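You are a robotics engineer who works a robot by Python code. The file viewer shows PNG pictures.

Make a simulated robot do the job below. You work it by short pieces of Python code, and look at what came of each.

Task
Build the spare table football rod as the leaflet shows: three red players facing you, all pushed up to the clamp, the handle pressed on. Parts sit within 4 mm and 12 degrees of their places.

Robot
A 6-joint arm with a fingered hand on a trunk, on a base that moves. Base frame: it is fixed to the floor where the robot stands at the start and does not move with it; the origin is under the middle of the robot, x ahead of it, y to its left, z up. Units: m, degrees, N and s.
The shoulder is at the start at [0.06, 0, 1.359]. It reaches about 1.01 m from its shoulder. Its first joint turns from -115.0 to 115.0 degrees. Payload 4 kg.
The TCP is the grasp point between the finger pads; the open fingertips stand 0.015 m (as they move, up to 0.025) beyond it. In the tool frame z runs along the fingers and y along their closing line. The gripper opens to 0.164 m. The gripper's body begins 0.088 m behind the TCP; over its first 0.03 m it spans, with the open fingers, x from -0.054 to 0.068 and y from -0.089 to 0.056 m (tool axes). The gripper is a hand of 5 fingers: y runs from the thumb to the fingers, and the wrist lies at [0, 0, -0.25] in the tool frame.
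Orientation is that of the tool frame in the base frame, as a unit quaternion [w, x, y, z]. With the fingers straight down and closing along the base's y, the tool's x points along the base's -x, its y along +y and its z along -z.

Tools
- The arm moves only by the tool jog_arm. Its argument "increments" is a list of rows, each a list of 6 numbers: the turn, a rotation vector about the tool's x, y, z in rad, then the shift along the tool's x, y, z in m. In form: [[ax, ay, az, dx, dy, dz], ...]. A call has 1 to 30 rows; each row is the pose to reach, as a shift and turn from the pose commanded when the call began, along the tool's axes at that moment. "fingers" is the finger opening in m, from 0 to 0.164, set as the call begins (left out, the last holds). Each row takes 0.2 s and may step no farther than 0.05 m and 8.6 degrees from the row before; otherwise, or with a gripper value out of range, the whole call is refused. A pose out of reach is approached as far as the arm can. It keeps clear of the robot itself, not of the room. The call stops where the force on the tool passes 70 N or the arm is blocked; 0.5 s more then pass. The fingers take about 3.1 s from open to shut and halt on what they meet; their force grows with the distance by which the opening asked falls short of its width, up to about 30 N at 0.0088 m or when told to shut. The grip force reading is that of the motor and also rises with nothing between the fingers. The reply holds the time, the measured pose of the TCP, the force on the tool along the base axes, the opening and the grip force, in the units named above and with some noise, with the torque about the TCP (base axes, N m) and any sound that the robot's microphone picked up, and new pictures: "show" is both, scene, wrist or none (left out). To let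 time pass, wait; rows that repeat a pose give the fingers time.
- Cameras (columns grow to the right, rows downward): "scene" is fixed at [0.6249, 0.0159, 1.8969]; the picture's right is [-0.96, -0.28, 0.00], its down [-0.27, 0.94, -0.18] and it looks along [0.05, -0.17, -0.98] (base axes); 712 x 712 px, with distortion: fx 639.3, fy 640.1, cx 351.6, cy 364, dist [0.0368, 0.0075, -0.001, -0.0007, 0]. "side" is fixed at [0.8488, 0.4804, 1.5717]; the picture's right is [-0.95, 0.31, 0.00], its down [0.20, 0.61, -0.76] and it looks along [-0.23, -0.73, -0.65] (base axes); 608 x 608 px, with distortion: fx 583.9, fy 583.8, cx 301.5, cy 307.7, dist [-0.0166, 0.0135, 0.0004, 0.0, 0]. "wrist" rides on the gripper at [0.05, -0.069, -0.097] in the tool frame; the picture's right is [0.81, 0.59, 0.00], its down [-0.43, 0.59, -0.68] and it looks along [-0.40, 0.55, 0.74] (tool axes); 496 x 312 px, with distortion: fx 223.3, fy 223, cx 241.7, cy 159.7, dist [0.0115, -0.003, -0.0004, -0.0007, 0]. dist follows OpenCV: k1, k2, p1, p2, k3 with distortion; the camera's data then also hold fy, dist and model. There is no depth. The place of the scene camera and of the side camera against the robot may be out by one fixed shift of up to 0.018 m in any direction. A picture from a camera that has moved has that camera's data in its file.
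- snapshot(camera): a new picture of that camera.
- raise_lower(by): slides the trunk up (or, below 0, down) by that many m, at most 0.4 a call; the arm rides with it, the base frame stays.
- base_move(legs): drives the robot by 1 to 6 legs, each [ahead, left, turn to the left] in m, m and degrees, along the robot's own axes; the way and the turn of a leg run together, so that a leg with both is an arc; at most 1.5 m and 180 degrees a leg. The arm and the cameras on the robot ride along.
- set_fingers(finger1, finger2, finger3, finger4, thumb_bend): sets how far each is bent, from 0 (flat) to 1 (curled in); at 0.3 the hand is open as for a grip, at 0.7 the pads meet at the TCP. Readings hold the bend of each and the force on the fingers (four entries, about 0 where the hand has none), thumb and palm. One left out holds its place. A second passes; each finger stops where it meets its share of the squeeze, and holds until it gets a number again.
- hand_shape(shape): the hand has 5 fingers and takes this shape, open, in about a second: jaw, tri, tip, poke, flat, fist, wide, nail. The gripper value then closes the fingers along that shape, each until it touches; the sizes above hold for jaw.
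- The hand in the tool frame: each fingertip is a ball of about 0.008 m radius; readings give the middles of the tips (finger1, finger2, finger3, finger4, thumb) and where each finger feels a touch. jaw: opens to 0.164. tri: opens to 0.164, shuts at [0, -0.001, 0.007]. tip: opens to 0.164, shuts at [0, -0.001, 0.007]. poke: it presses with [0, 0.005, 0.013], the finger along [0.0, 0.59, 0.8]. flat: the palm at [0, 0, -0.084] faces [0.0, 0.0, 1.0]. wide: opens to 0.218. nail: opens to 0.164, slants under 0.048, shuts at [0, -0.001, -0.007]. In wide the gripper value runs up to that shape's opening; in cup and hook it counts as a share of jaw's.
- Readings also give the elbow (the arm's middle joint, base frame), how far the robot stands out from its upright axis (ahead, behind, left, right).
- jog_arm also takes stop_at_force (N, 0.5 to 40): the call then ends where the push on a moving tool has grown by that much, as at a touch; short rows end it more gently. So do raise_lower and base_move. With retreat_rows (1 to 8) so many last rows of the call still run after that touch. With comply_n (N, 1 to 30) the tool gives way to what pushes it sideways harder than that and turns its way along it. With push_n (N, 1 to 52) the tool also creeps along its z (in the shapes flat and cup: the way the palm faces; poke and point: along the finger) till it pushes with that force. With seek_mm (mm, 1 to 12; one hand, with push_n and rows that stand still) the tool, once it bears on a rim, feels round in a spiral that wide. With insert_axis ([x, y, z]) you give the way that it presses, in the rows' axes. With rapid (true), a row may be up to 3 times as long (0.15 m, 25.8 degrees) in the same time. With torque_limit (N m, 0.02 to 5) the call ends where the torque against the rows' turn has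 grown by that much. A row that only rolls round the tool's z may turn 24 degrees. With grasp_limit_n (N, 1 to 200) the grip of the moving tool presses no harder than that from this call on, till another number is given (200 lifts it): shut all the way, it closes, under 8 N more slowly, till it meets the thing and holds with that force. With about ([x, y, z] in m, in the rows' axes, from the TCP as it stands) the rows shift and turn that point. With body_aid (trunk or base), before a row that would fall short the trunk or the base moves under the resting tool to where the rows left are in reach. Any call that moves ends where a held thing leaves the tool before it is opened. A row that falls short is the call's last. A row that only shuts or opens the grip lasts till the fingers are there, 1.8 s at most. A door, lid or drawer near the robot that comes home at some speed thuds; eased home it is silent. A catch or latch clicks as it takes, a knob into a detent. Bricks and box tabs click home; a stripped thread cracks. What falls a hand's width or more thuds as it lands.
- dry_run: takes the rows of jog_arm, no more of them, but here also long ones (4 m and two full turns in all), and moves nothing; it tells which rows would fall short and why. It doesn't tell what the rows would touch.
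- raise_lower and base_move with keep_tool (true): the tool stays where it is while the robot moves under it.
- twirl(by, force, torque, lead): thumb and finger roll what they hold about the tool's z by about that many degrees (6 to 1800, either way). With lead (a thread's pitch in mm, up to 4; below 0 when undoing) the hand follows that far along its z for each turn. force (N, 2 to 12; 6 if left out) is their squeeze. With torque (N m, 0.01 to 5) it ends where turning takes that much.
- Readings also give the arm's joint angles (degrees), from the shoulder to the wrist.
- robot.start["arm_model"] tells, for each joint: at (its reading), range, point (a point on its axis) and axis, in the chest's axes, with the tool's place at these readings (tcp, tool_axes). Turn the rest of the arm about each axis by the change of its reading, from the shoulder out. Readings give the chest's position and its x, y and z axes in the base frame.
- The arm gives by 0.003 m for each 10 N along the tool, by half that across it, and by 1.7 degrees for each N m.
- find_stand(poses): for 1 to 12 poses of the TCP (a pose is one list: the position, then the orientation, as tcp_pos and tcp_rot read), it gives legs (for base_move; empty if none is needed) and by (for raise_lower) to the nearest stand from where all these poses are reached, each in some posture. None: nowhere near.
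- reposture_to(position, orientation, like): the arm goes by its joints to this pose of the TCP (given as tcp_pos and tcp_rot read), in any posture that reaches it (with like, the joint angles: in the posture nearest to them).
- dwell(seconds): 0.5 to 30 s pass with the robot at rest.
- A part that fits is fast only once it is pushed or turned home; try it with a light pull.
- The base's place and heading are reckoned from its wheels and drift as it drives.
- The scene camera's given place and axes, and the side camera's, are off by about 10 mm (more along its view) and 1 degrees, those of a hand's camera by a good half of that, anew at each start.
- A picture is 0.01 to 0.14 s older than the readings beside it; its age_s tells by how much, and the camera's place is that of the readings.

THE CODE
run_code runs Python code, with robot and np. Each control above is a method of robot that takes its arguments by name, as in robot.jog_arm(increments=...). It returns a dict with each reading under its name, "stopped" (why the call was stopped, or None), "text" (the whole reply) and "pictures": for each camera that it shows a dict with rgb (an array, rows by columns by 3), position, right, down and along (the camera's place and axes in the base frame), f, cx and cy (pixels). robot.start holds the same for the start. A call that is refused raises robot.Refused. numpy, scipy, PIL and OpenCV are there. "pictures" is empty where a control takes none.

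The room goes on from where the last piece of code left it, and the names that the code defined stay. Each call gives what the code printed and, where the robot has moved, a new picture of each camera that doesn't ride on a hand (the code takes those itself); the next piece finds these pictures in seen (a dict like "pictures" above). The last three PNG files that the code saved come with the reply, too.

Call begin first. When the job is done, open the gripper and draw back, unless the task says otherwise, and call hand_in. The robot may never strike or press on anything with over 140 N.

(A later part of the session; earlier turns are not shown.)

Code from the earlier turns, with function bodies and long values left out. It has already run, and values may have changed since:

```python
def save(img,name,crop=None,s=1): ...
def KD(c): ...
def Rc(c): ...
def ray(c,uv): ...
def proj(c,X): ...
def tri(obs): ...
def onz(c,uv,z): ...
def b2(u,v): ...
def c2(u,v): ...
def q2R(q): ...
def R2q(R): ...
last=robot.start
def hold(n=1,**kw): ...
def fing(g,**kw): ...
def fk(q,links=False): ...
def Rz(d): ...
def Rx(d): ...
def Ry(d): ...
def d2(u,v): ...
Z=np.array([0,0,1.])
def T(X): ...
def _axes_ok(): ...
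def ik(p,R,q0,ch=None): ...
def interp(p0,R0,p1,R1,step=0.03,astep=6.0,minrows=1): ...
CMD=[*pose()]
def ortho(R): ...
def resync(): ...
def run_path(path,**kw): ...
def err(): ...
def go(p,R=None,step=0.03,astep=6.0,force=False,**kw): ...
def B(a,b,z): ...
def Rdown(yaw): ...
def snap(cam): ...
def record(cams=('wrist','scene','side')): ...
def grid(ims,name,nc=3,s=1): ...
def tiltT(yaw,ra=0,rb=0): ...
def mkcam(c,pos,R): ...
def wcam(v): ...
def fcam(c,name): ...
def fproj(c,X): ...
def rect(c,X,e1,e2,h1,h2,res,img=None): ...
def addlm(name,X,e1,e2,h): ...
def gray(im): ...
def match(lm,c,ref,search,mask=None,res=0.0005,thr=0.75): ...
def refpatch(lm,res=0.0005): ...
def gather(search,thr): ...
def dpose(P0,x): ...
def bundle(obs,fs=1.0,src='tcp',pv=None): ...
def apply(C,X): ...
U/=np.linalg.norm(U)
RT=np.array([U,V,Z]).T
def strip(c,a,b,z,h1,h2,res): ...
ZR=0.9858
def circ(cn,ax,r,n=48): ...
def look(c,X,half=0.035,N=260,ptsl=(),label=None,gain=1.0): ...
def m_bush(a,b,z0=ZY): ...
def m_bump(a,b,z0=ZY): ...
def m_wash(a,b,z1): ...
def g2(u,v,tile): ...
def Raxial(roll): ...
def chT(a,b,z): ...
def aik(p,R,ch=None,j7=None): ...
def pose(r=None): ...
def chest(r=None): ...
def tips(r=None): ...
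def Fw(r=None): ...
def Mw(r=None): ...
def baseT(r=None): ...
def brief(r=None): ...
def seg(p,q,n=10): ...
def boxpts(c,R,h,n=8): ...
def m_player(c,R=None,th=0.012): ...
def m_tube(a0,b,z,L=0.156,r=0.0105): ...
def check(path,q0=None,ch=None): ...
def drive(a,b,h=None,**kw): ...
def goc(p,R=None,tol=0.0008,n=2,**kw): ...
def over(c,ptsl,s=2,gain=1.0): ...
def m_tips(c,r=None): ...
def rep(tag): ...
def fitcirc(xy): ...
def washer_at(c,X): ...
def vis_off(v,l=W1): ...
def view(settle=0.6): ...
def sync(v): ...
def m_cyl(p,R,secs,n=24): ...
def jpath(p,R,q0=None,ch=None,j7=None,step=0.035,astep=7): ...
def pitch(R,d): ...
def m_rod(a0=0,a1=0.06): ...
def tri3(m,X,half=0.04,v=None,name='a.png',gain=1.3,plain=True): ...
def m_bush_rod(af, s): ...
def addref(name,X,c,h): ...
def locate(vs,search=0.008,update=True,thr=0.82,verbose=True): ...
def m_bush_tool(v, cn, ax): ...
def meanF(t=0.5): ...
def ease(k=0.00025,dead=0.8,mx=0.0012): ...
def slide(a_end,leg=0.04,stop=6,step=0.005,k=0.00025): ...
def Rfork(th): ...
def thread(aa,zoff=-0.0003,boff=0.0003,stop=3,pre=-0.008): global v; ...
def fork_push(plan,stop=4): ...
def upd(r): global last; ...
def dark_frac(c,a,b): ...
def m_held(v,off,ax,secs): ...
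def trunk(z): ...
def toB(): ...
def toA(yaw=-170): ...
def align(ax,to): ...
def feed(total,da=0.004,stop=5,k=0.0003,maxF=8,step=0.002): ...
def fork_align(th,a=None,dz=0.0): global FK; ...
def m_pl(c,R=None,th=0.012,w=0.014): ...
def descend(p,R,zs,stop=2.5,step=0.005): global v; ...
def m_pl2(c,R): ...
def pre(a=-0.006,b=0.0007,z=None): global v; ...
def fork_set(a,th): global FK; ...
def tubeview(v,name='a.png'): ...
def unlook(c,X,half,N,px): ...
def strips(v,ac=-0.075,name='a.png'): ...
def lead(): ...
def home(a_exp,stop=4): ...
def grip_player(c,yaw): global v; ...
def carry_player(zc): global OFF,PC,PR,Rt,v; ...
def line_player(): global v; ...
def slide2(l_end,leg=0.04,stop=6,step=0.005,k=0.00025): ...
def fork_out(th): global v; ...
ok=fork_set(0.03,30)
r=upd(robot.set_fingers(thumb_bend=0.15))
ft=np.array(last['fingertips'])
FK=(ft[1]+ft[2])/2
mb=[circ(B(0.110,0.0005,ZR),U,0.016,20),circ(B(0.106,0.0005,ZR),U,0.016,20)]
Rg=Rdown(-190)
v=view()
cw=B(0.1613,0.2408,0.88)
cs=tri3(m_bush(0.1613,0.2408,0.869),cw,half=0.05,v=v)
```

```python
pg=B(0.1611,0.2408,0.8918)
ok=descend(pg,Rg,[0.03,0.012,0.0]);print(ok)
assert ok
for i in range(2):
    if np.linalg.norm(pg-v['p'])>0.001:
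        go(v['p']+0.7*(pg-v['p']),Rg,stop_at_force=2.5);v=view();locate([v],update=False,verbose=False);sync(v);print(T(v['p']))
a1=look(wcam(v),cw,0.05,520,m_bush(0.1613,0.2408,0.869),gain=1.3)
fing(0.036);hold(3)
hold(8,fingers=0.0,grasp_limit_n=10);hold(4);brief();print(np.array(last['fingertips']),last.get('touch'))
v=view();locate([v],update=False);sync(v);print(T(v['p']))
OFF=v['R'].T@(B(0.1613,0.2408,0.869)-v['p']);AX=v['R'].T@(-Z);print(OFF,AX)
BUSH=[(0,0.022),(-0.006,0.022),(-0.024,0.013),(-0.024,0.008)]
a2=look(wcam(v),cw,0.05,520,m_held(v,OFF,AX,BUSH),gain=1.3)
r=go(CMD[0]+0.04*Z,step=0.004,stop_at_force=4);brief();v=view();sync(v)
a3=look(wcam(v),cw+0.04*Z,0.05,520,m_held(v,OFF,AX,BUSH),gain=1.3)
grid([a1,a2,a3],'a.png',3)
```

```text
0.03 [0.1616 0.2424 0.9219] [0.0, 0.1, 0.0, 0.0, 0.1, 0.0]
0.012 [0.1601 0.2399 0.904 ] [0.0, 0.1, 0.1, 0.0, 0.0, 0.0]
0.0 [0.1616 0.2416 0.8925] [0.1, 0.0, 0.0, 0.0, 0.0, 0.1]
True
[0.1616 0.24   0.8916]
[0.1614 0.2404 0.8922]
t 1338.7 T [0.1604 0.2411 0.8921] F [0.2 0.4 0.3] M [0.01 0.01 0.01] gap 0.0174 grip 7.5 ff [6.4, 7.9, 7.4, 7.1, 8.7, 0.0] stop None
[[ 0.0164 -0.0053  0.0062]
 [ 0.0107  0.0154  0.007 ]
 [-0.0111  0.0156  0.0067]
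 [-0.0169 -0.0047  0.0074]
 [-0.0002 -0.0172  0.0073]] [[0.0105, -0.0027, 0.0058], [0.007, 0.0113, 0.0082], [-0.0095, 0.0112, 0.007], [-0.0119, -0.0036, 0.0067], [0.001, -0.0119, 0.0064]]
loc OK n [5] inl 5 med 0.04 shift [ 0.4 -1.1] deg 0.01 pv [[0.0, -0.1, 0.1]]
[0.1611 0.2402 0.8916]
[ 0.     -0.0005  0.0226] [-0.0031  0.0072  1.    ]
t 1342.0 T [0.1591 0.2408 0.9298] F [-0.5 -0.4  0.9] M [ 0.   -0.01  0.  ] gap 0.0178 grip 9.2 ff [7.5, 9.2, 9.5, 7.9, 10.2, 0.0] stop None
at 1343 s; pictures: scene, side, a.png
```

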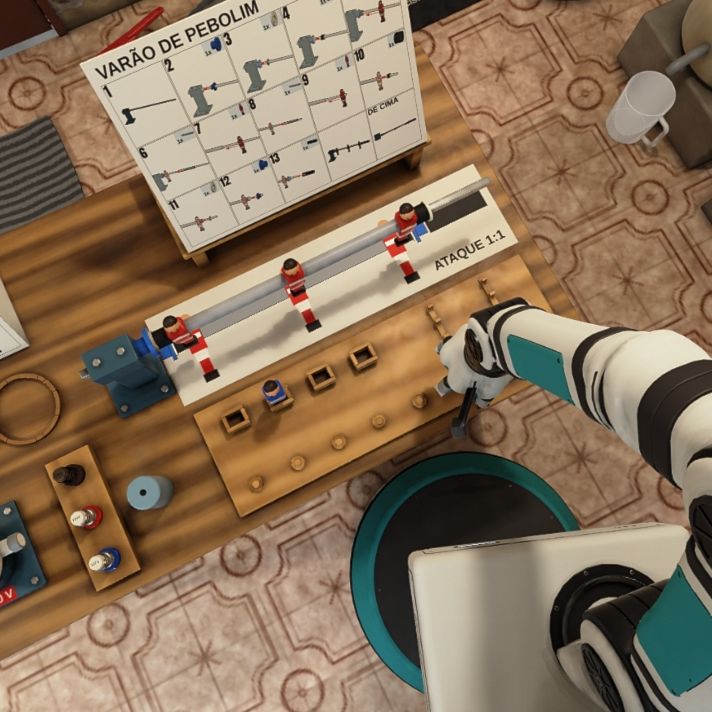

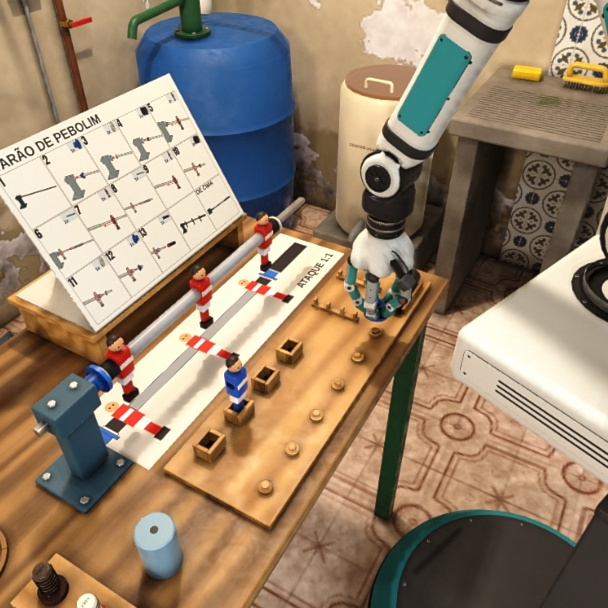

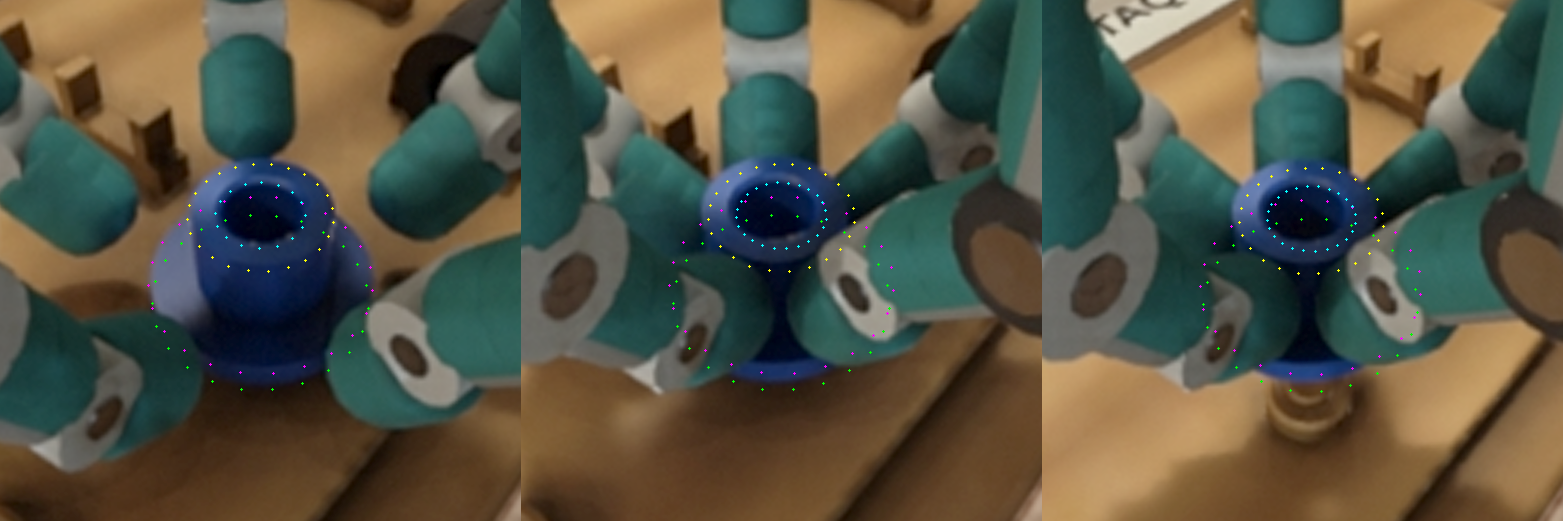

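```python
go(B(0.17,0.24,1.06),step=0.02)
v=toB()
OFF=np.array([0.0002,0.0011,0.0222]);AX=np.array([0,0.0,1.0]);Rt=Raxial(0)
go(B(-0.045,0.0003,ZR+0.03)-Rt@OFF,Rt,step=0.015);go(B(-0.022,0.0003,ZR)-Rt@OFF,Rt,step=0.008);brief()
v=view();print('read',T(v['p']+v['R']@OFF));locate([v],update=False);print('vis',T(v['p']+v['R']@OFF))
cs=tri3(m_held(v,OFF,AX,BUSH+[(0,0.008)])+m_rod(),v['p']+v['R']@OFF,half=0.04,v=v)
```

```text
loc OK n [25] inl 24 med 0.09 shift [ 0.3 -0.8] deg -0.05 pv [[0.0, -0.0, -0.4]]
base [  -0.507    0.637 -109.761] stopped None stands [0.432, 0.311, 0.345, 0.314]
loc OK n [17] inl 17 med 0.08 shift [-3.3 -0.5] deg 0.16 pv [[-0.0, -0.0, 1.4]]
loc OK n [36] inl 36 med 0.11 shift [-0.1  0.2] deg -0.02 pv [[-0.0, 0.0, 1.6]]
[  -0.5119    0.6361 -109.623 ]
t 1357.8 T [-0.0936 -0.0011  1.0792] F [-0.2 -0.1  0.3] M [-0.03 -0.02 -0.01] gap 0.0175 grip 10.0 ff [8.5, 10.0, 10.1, 9.4, 10.0, 0.0] stop None
t 1360.7 T [-0.0447  0.0015  0.985 ] F [ 0.1 -0.1  0.5] M [ 0.    0.   -0.01] gap 0.0174 grip 10.0 ff [8.4, 9.8, 9.9, 9.0, 10.3, 0.0] stop None
read [-0.0224  0.0006  0.9842]
loc OK n [18] inl 17 med 0.14 shift [ 0.8 -0.5] deg -0.02 pv [[0.1, -0.1, 1.3]]
vis [-0.0215 -0.      0.9855]
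at 1361 s; pictures: scene, side, a.png
```

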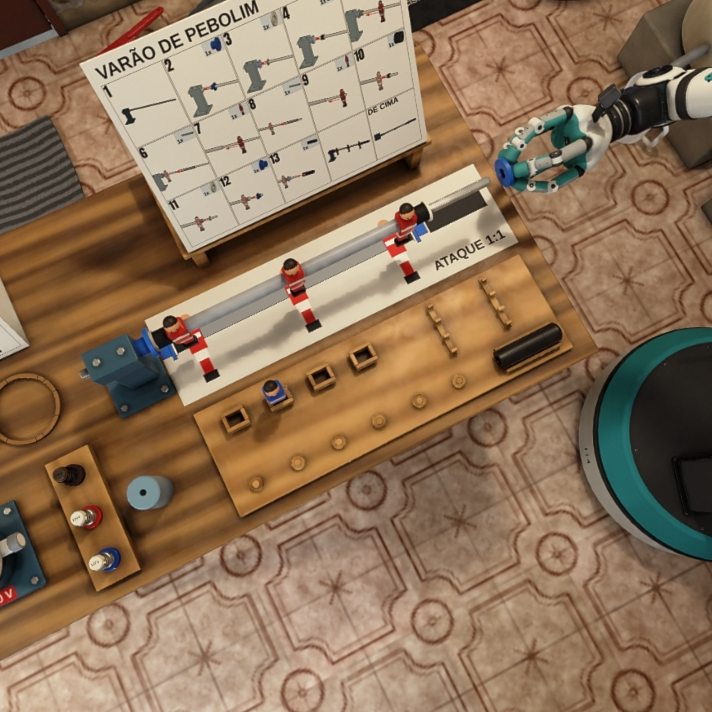

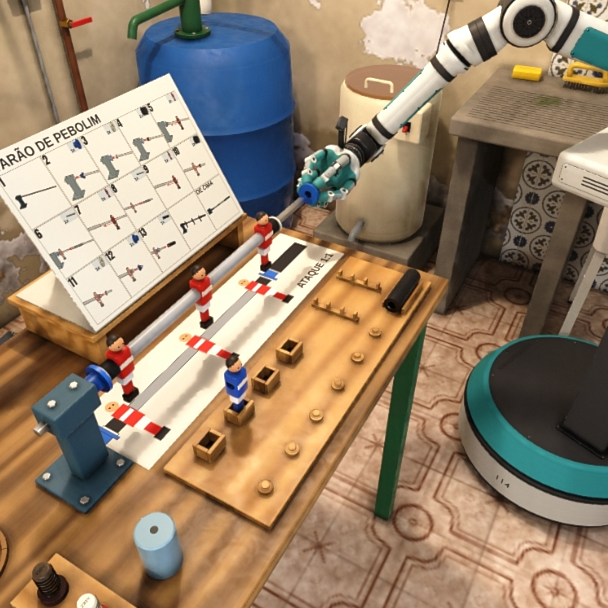

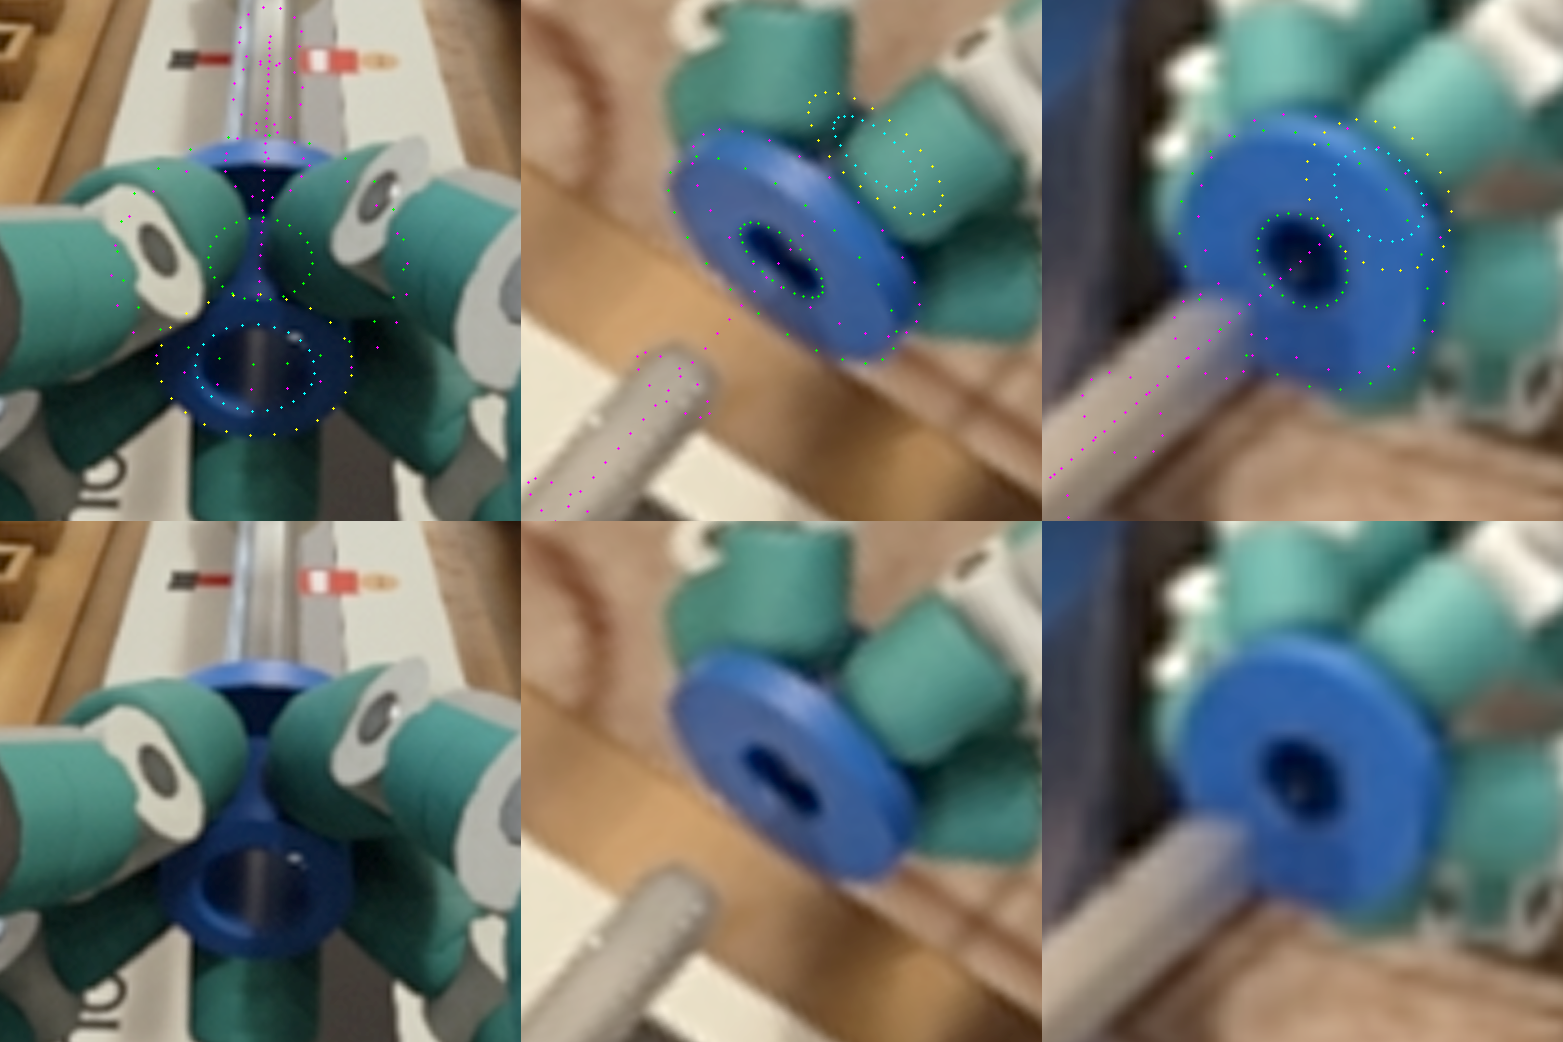

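```python
ok=thread([-0.002,0.002,0.006,0.012,0.022,0.04,0.06,0.075,0.088],stop=3.5);print(ok)
v=view()
cs=tri3(m_held(v,OFF,AX,BUSH),v['p']+v['R']@OFF,half=0.06,v=v)
```

```text
pre [-0.0073  0.0004  0.9858]
t 1363.7 T [-0.0246  0.      0.9852] F [ 1.   0.2 -1.2] M [0.01 0.01 0.  ] gap 0.0182 grip 10.4 ff [9.2, 9.9, 10.3, 9.8, 10.5, 0.1] stop None
t 1365.4 T [-0.0222  0.0013  0.9848] F [ 0.1  0.4 -0.2] M [ 0.01  0.   -0.03] gap 0.0179 grip 10.2 ff [9.2, 9.8, 10.1, 9.7, 10.6, 0.1] stop None
t 1366.8 T [-0.0165  0.0014  0.9862] F [-0.6  1.5 -0.4] M [0.03 0.02 0.01] gap 0.0178 grip 10.0 ff [8.1, 9.8, 9.9, 9.9, 10.6, 0.1] stop None
t 1368.6 T [-0.0096  0.0007  0.9857] F [ 0.   0.6 -0.1] M [ 0.02 -0.03  0.02] gap 0.0184 grip 10.0 ff [8.3, 10.0, 10.0, 9.7, 11.1, 0.1] stop None
t 1370.2 T [0.0008 0.0019 0.9866] F [1.2 0.5 0.1] M [-0.02  0.01 -0.02] gap 0.0177 grip 10.2 ff [8.0, 10.2, 9.8, 9.4, 10.4, 0.0] stop None
t 1372.1 T [0.0169 0.0014 0.985 ] F [-0.3 -0.8  0.5] M [-0.02 -0.01 -0.02] gap 0.0179 grip 10.0 ff [8.2, 10.1, 10.0, 9.7, 10.4, 0.0] stop None
t 1374.0 T [0.037  0.0014 0.9863] F [-0.5 -0.1  0. ] M [ 0.02 -0.01  0.  ] gap 0.0186 grip 9.9 ff [8.5, 10.7, 10.1, 9.2, 10.8, 0.0] stop None
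t 1375.7 T [0.0536 0.0024 0.9848] F [-0.2  1.2 -0.6] M [0.02 0.02 0.01] gap 0.0183 grip 10.3 ff [8.5, 9.7, 9.7, 9.6, 10.6, 0.0] stop None
t 1377.4 T [0.0647 0.0013 0.9847] F [ 0.3 -1.7 -0.2] M [-0.01 -0.   -0.03] gap 0.0183 grip 9.7 ff [8.9, 10.3, 9.7, 9.3, 10.5, 0.0] stop None
end [0.0883 0.0016 0.9859]
True
at 1379 s; pictures: scene, side, a.png
```

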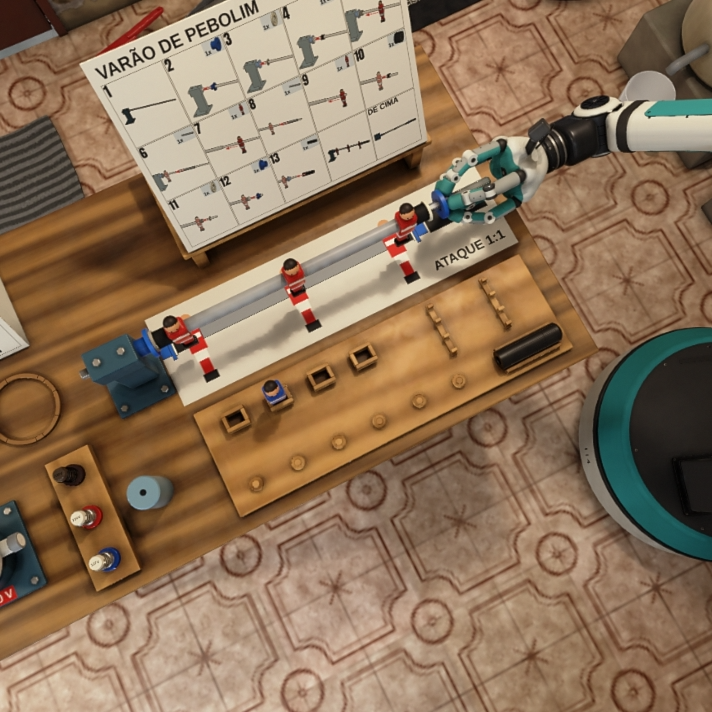

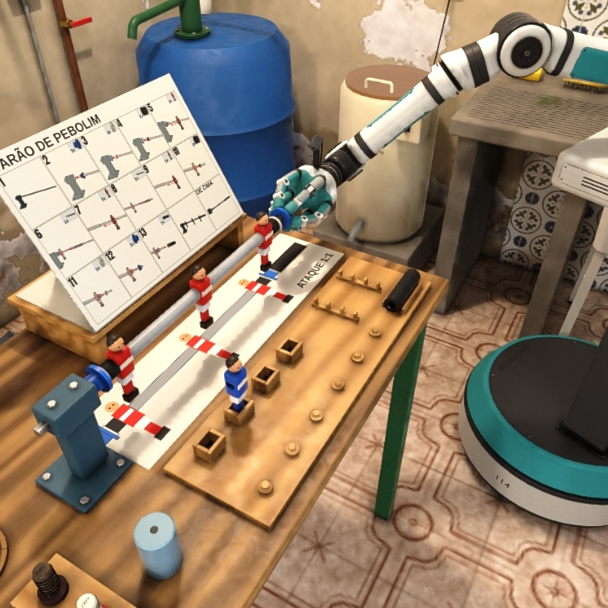

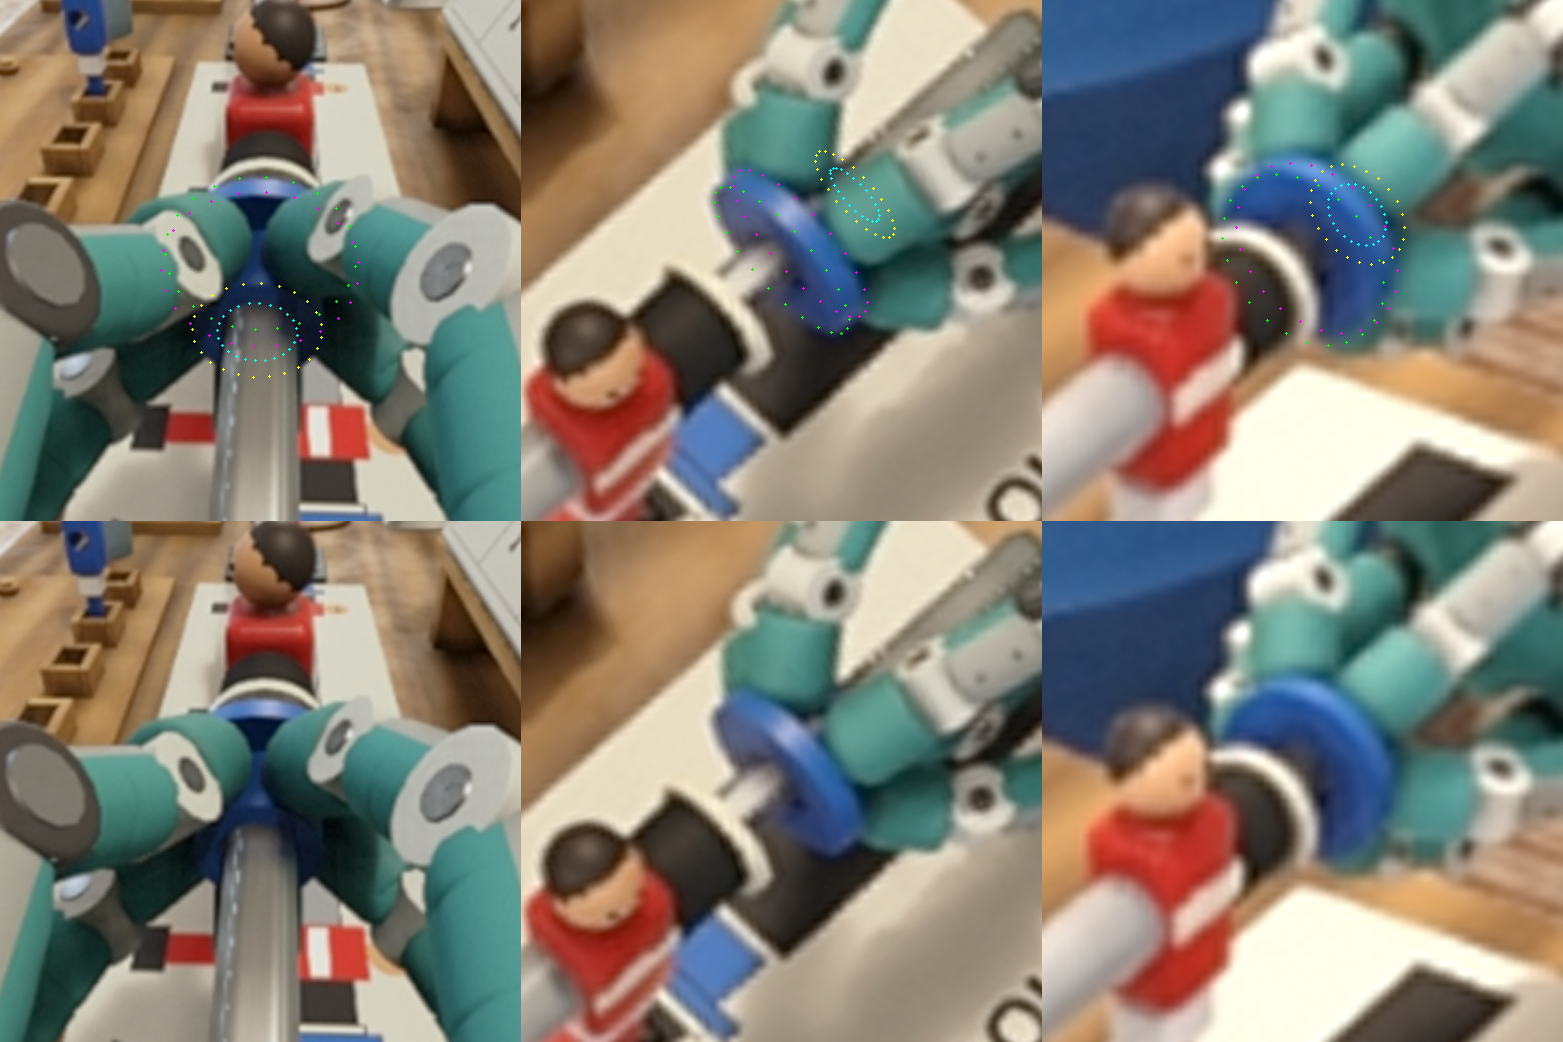

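```python
locate([v],update=False);sync(v)
fing(0.036);brief()
go(B(0.038,0.0012,ZR+0.0002),Rt,step=0.006);v=view();locate([v],update=False);sync(v);print(T(v['p']))
fing(0.0175);hold(3);brief();print(np.array(last['fingertips']))
r=go(B(0.076,0.0012,ZR+0.0002),Rt,step=0.0015,stop_at_force=5);brief();print(meanF())
v=view();locate([v],update=False);sync(v);print(T(v['p']))
cs=tri3(m_bush_rod(0.106,-1) if False else [circ(B(0.106,0.0005,ZR),U,0.022,24),circ(B(0.082,0.0005,ZR),U,0.013,24)],B(0.10,0,ZR),half=0.05,v=v)
```

```text
loc OK n [25] inl 21 med 0.11 shift [1.3 0.6] deg -0.08 pv [[0.1, 0.1, 2.2]]
t 1379.9 T [0.0647 0.0017 0.9847] F [ 0.9 -0.3 -1. ] M [ 0.   -0.01  0.03] gap 0.0371 grip 0.1 ff [0.0, 0.0, 0.0, 0.1, 0.0, 0.1] stop None
loc OK n [26] inl 25 med 0.14 shift [ 0.1 -0.2] deg -0.1 pv [[0.0, -0.0, 0.7]]
[0.0373 0.0016 0.986 ]
t 1384.0 T [0.0372 0.0019 0.985 ] F [-0.   0.1 -0.1] M [ 0.03  0.02 -0.01] gap 0.0165 grip 0.1 ff [0.0, 0.1, 0.0, 0.0, 0.0, 0.0] stop None
[[ 0.0159 -0.0044  0.007 ]
 [ 0.0093  0.014   0.0069]
 [-0.0095  0.0141  0.0057]
 [-0.0173 -0.0065  0.0074]
 [-0.0001 -0.0155  0.0075]]
STOPPED stopped in row 25: the force on the tool changed by as much as was asked; the commanded pose now lies on the row's line, as far along as the tool got
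t 1389.6 T [0.0696 0.0011 0.9841] F [-2.6 -0.7 -0.1] M [-0.    0.04 -0.05] gap 0.0184 grip 0.1 ff [0.2, 0.5, 1.9, 0.5, 0.0, 0.0] stop stopped in row 25: the force on the tool changed by as much as was asked; the commanded pose now lies on the row's line, as far along as the tool got
[-3.1373  0.5073 -0.2   ]
loc OK n [26] inl 24 med 0.17 shift [-0.1 -0.9] deg -0.14 pv [[-0.0, -0.1, 1.3]]
[0.0702 0.0016 0.9852]
at 1391 s; pictures: scene, side, a.png
```

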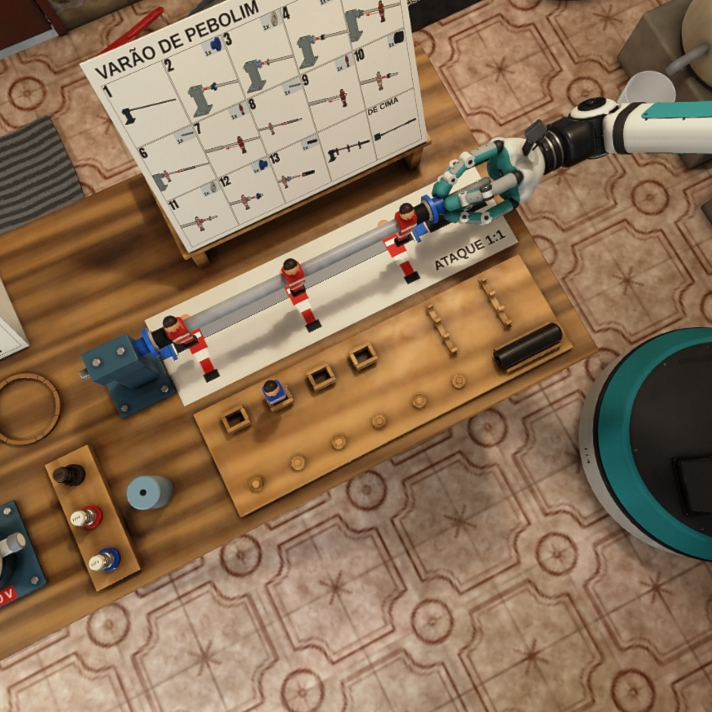

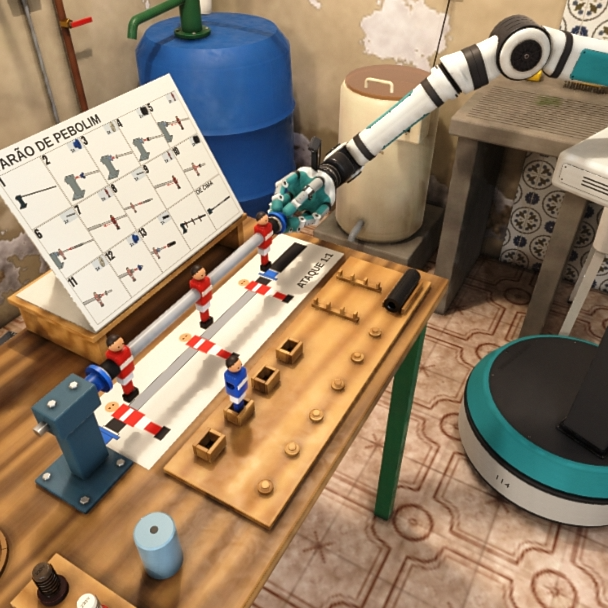

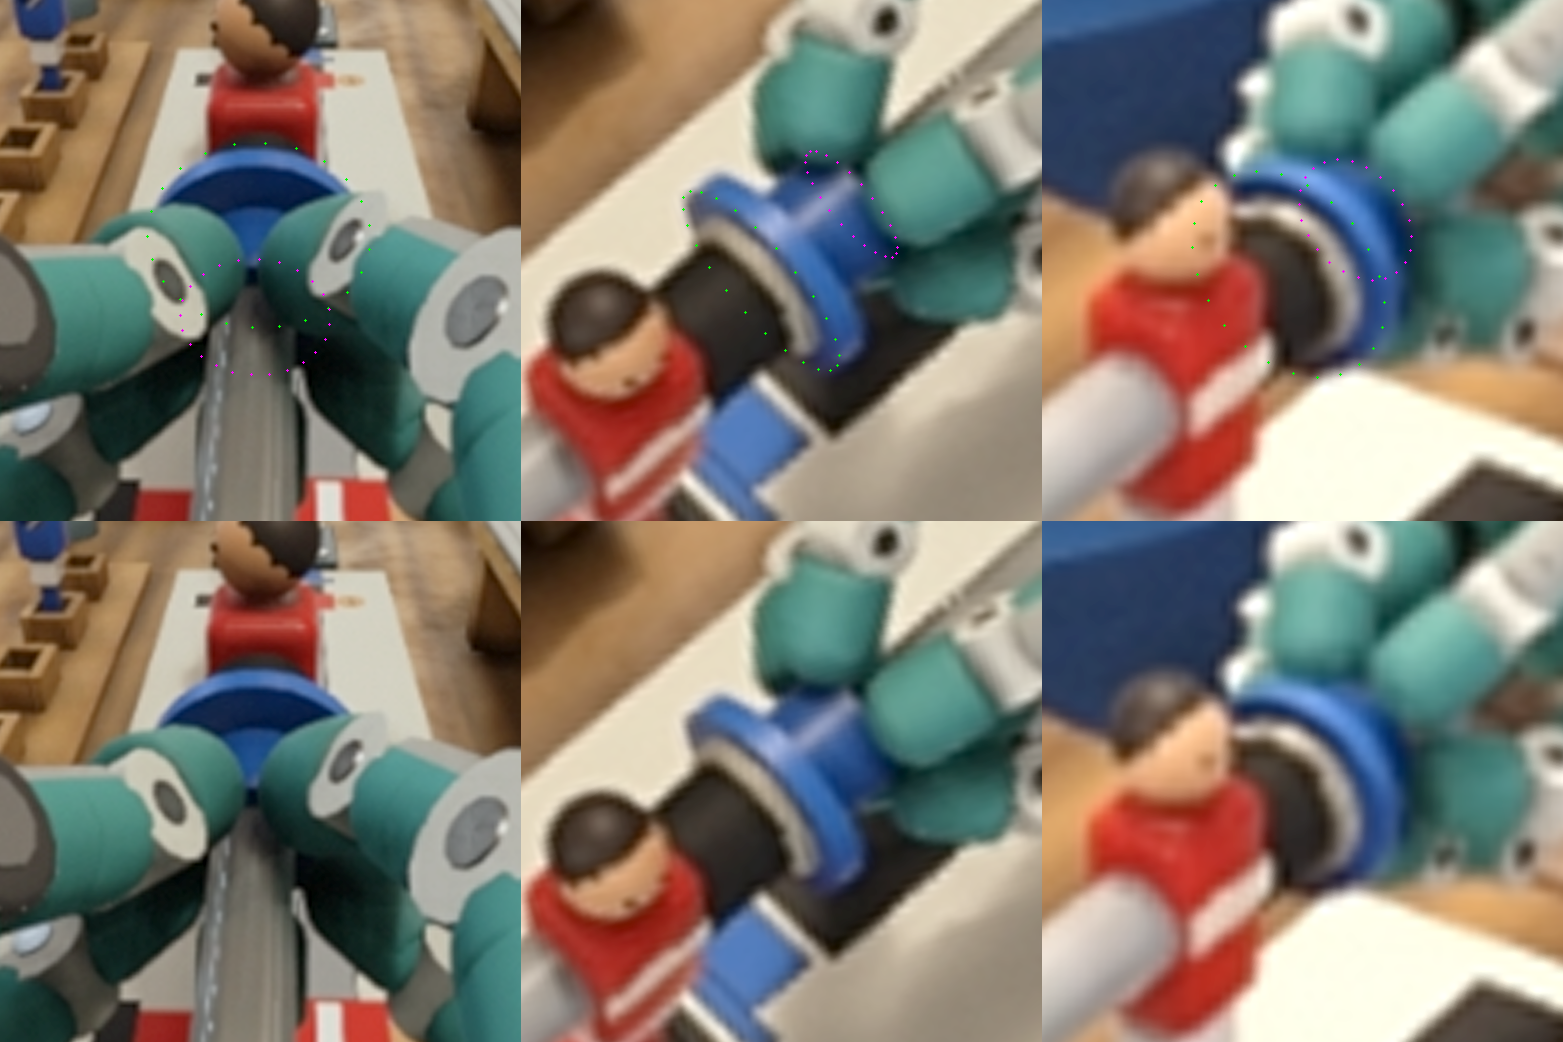

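```python
fing(0.045);brief()
r=go(B(-0.045,0.001,ZR),Rt,step=0.01,stop_at_force=4);brief()
if r['stopped']: print(r['stopped']); r=go(B(-0.045,0.001,ZR),step=0.01,stop_at_force=4);brief()
assert T(pose()[0])[0]<-0.03
v=toA()
fing(0.12)
go(B(0.17,0.22,1.02),Rdown(-200));go(B(0.16,0.235,0.93),Rdown(-235),step=0.015);v=view();locate([v],update=False);sync(v);brief()
ch=B(0.092,0.2415,0.879)
mh=[circ(ch,U,0.016,28),circ(ch,U,0.007,20),circ(ch-0.11*U,U,0.016,28)]
cs=[wcam(v),fcam(snap('scene'),'scene'),fcam(snap('side'),'side')]
grid([look(c,ch-0.05*U,0.085,520,mh,gain=1.8) for c in cs]+[look(c,ch,0.025,520,gain=2.4) for c in cs],'a.png',3)
save(v['wrist']['rgb'],'b.png',2) if False else None
```

```text
t 1391.7 T [0.0709 0.0016 0.9846] F [ 0.6 -0.4 -1. ] M [-0.02  0.01  0.04] gap 0.046 grip 0.0 ff [0.0, 0.0, 0.0, 0.1, 0.0, 0.1] stop None
t 1396.6 T [-0.0441  0.0015  0.9873] F [-0.7 -0.6  0.1] M [-0.02  0.01  0.  ] gap 0.0461 grip 0.1 ff [0.0, 0.0, 0.0, 0.0, 0.0, 0.0] stop None
base [   0.218    0.643 -109.923] stopped None stands [0.453, 0.331, 0.353, 0.308]
loc OK n [13] inl 12 med 0.09 shift [ 5.8 -4. ] deg 0.03 pv [[0.0, -0.0, 0.6]]
loc OK n [25] inl 23 med 0.11 shift [-0.2  0.2] deg 0.03 pv [[-0.0, 0.0, 0.7]]
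[   0.2227    0.6392 -109.8645]
too few landmarks [0]
t 1417.1 T [0.162  0.2352 0.9307] F [-0.5 -0.2  0.1] M [0.03 0.01 0.02] gap 0.1182 grip 0.1 ff [0.0, 0.0, 0.1, 0.0, 0.0, 0.0] stop None
at 1417 s; pictures: scene, side, a.png
```

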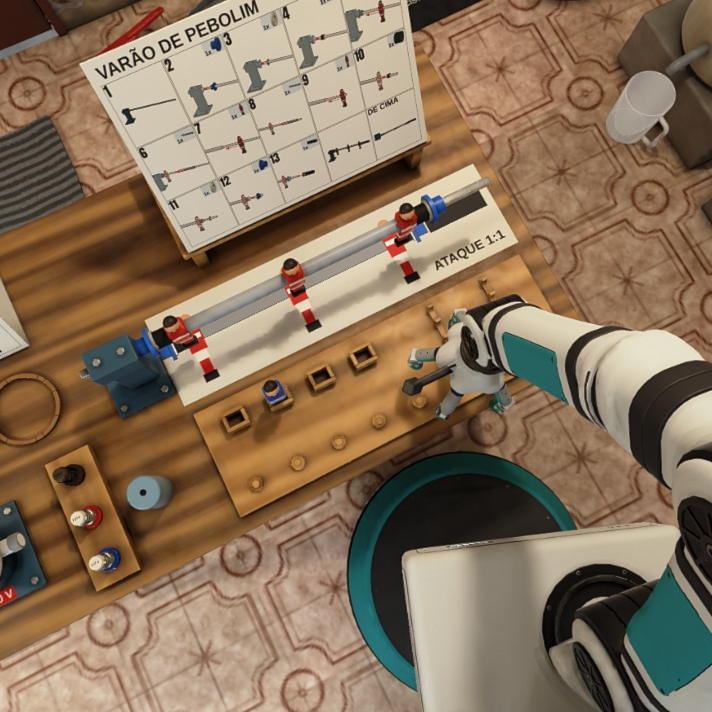

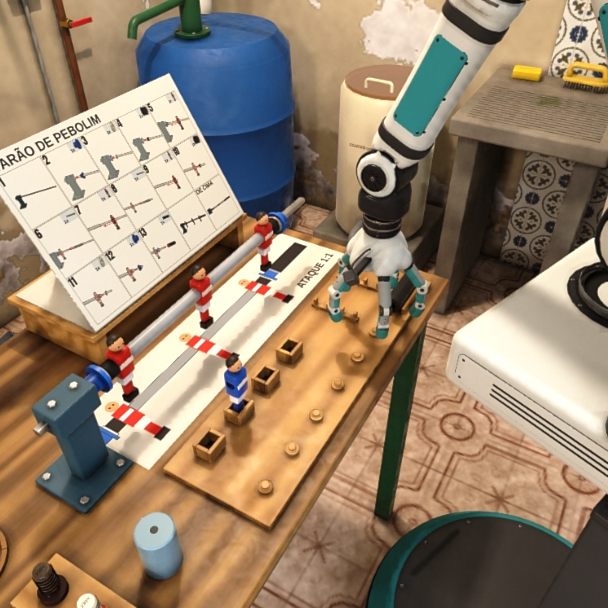

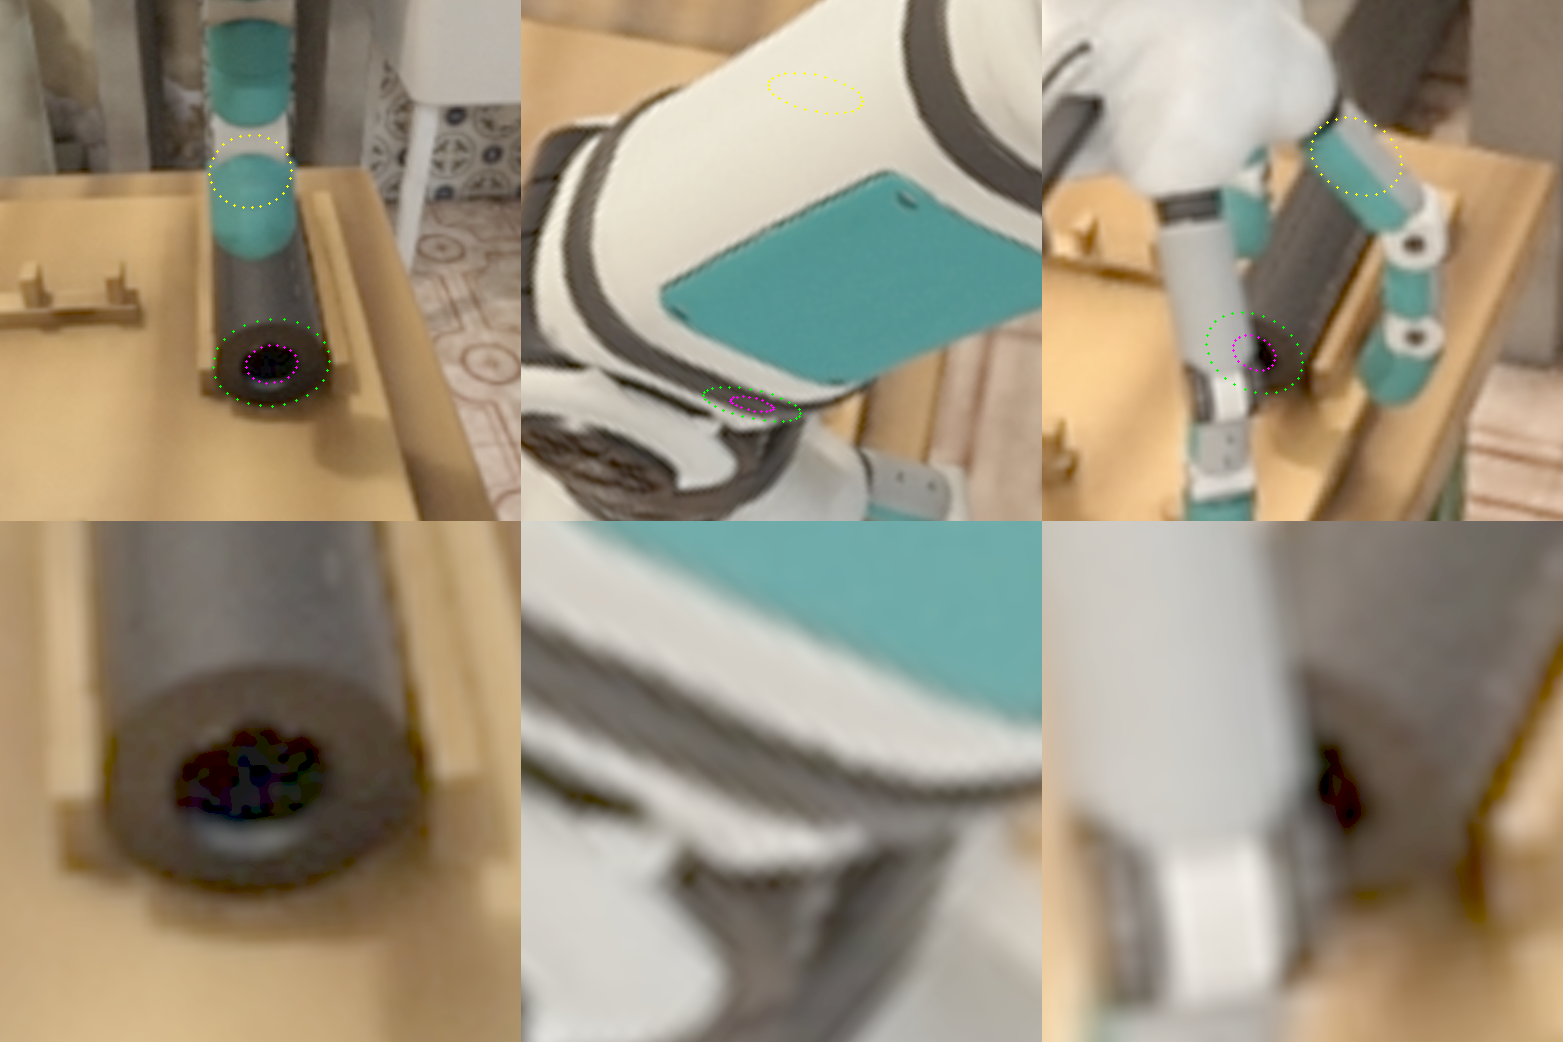

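```python
hv=[v]
go(B(0.10,0.22,0.97),Rdown(-180));go(B(0.037,0.215,0.94),Rdown(-145),step=0.015);v=view();locate([v],update=False);sync(v);hv.append(v)
go(B(0.04,0.21,0.97),Rdown(-100));go(B(0.0,0.235,0.95),Rdown(-60),step=0.015);v=view();locate([v],update=False);sync(v);hv.append(v)
go(B(0.1,0.2,1.05),Rdown(-120));go(B(0.25,0.17,1.08),Rdown(-180));v=view();locate([v]);sync(v)
csf=[fcam(snap('scene'),'scene'),fcam(snap('side'),'side')]
def m_handle(a0=0.092,b=0.2415,z=0.879,L=0.11,rt=0.8705,w0=0.017,w1=0.022):
    ch=B(a0,b,z)
    rl=np.vstack([[B(a,b+s*w,rt) for a in np.linspace(a0-L,a0,12)] for s in (-1,1) for w in (w0,w1)])
    return [np.vstack([circ(ch,U,0.016,28),circ(ch-L*U,U,0.016,28)]),circ(ch,U,0.007,20),rl]
cs=[wcam(x) for x in hv]+csf
grid([look(c,ch-0.055*U,0.08,520,m_handle(),gain=1.6) for c in cs],'a.png',3)
grid([look(c,ch-0.055*U,0.08,520,gain=1.6) for c in cs],'b.png',3)
```

```text
loc OK n [36] inl 36 med 0.17 shift [ 0.2 -0.2] deg -0.01 pv [[0.0, -0.0, 0.1]]
loc OK n [13] inl 13 med 0.09 shift [ 0.1 -0.1] deg -0.0 pv [[0.0, -0.0, 0.3]]
loc OK n [48] inl 47 med 0.11 shift [-0.  -1.3] deg -0.05 pv [[-0.0, -0.0, 0.1]]
at 1433 s; pictures: scene, side, a.png, b.png
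```

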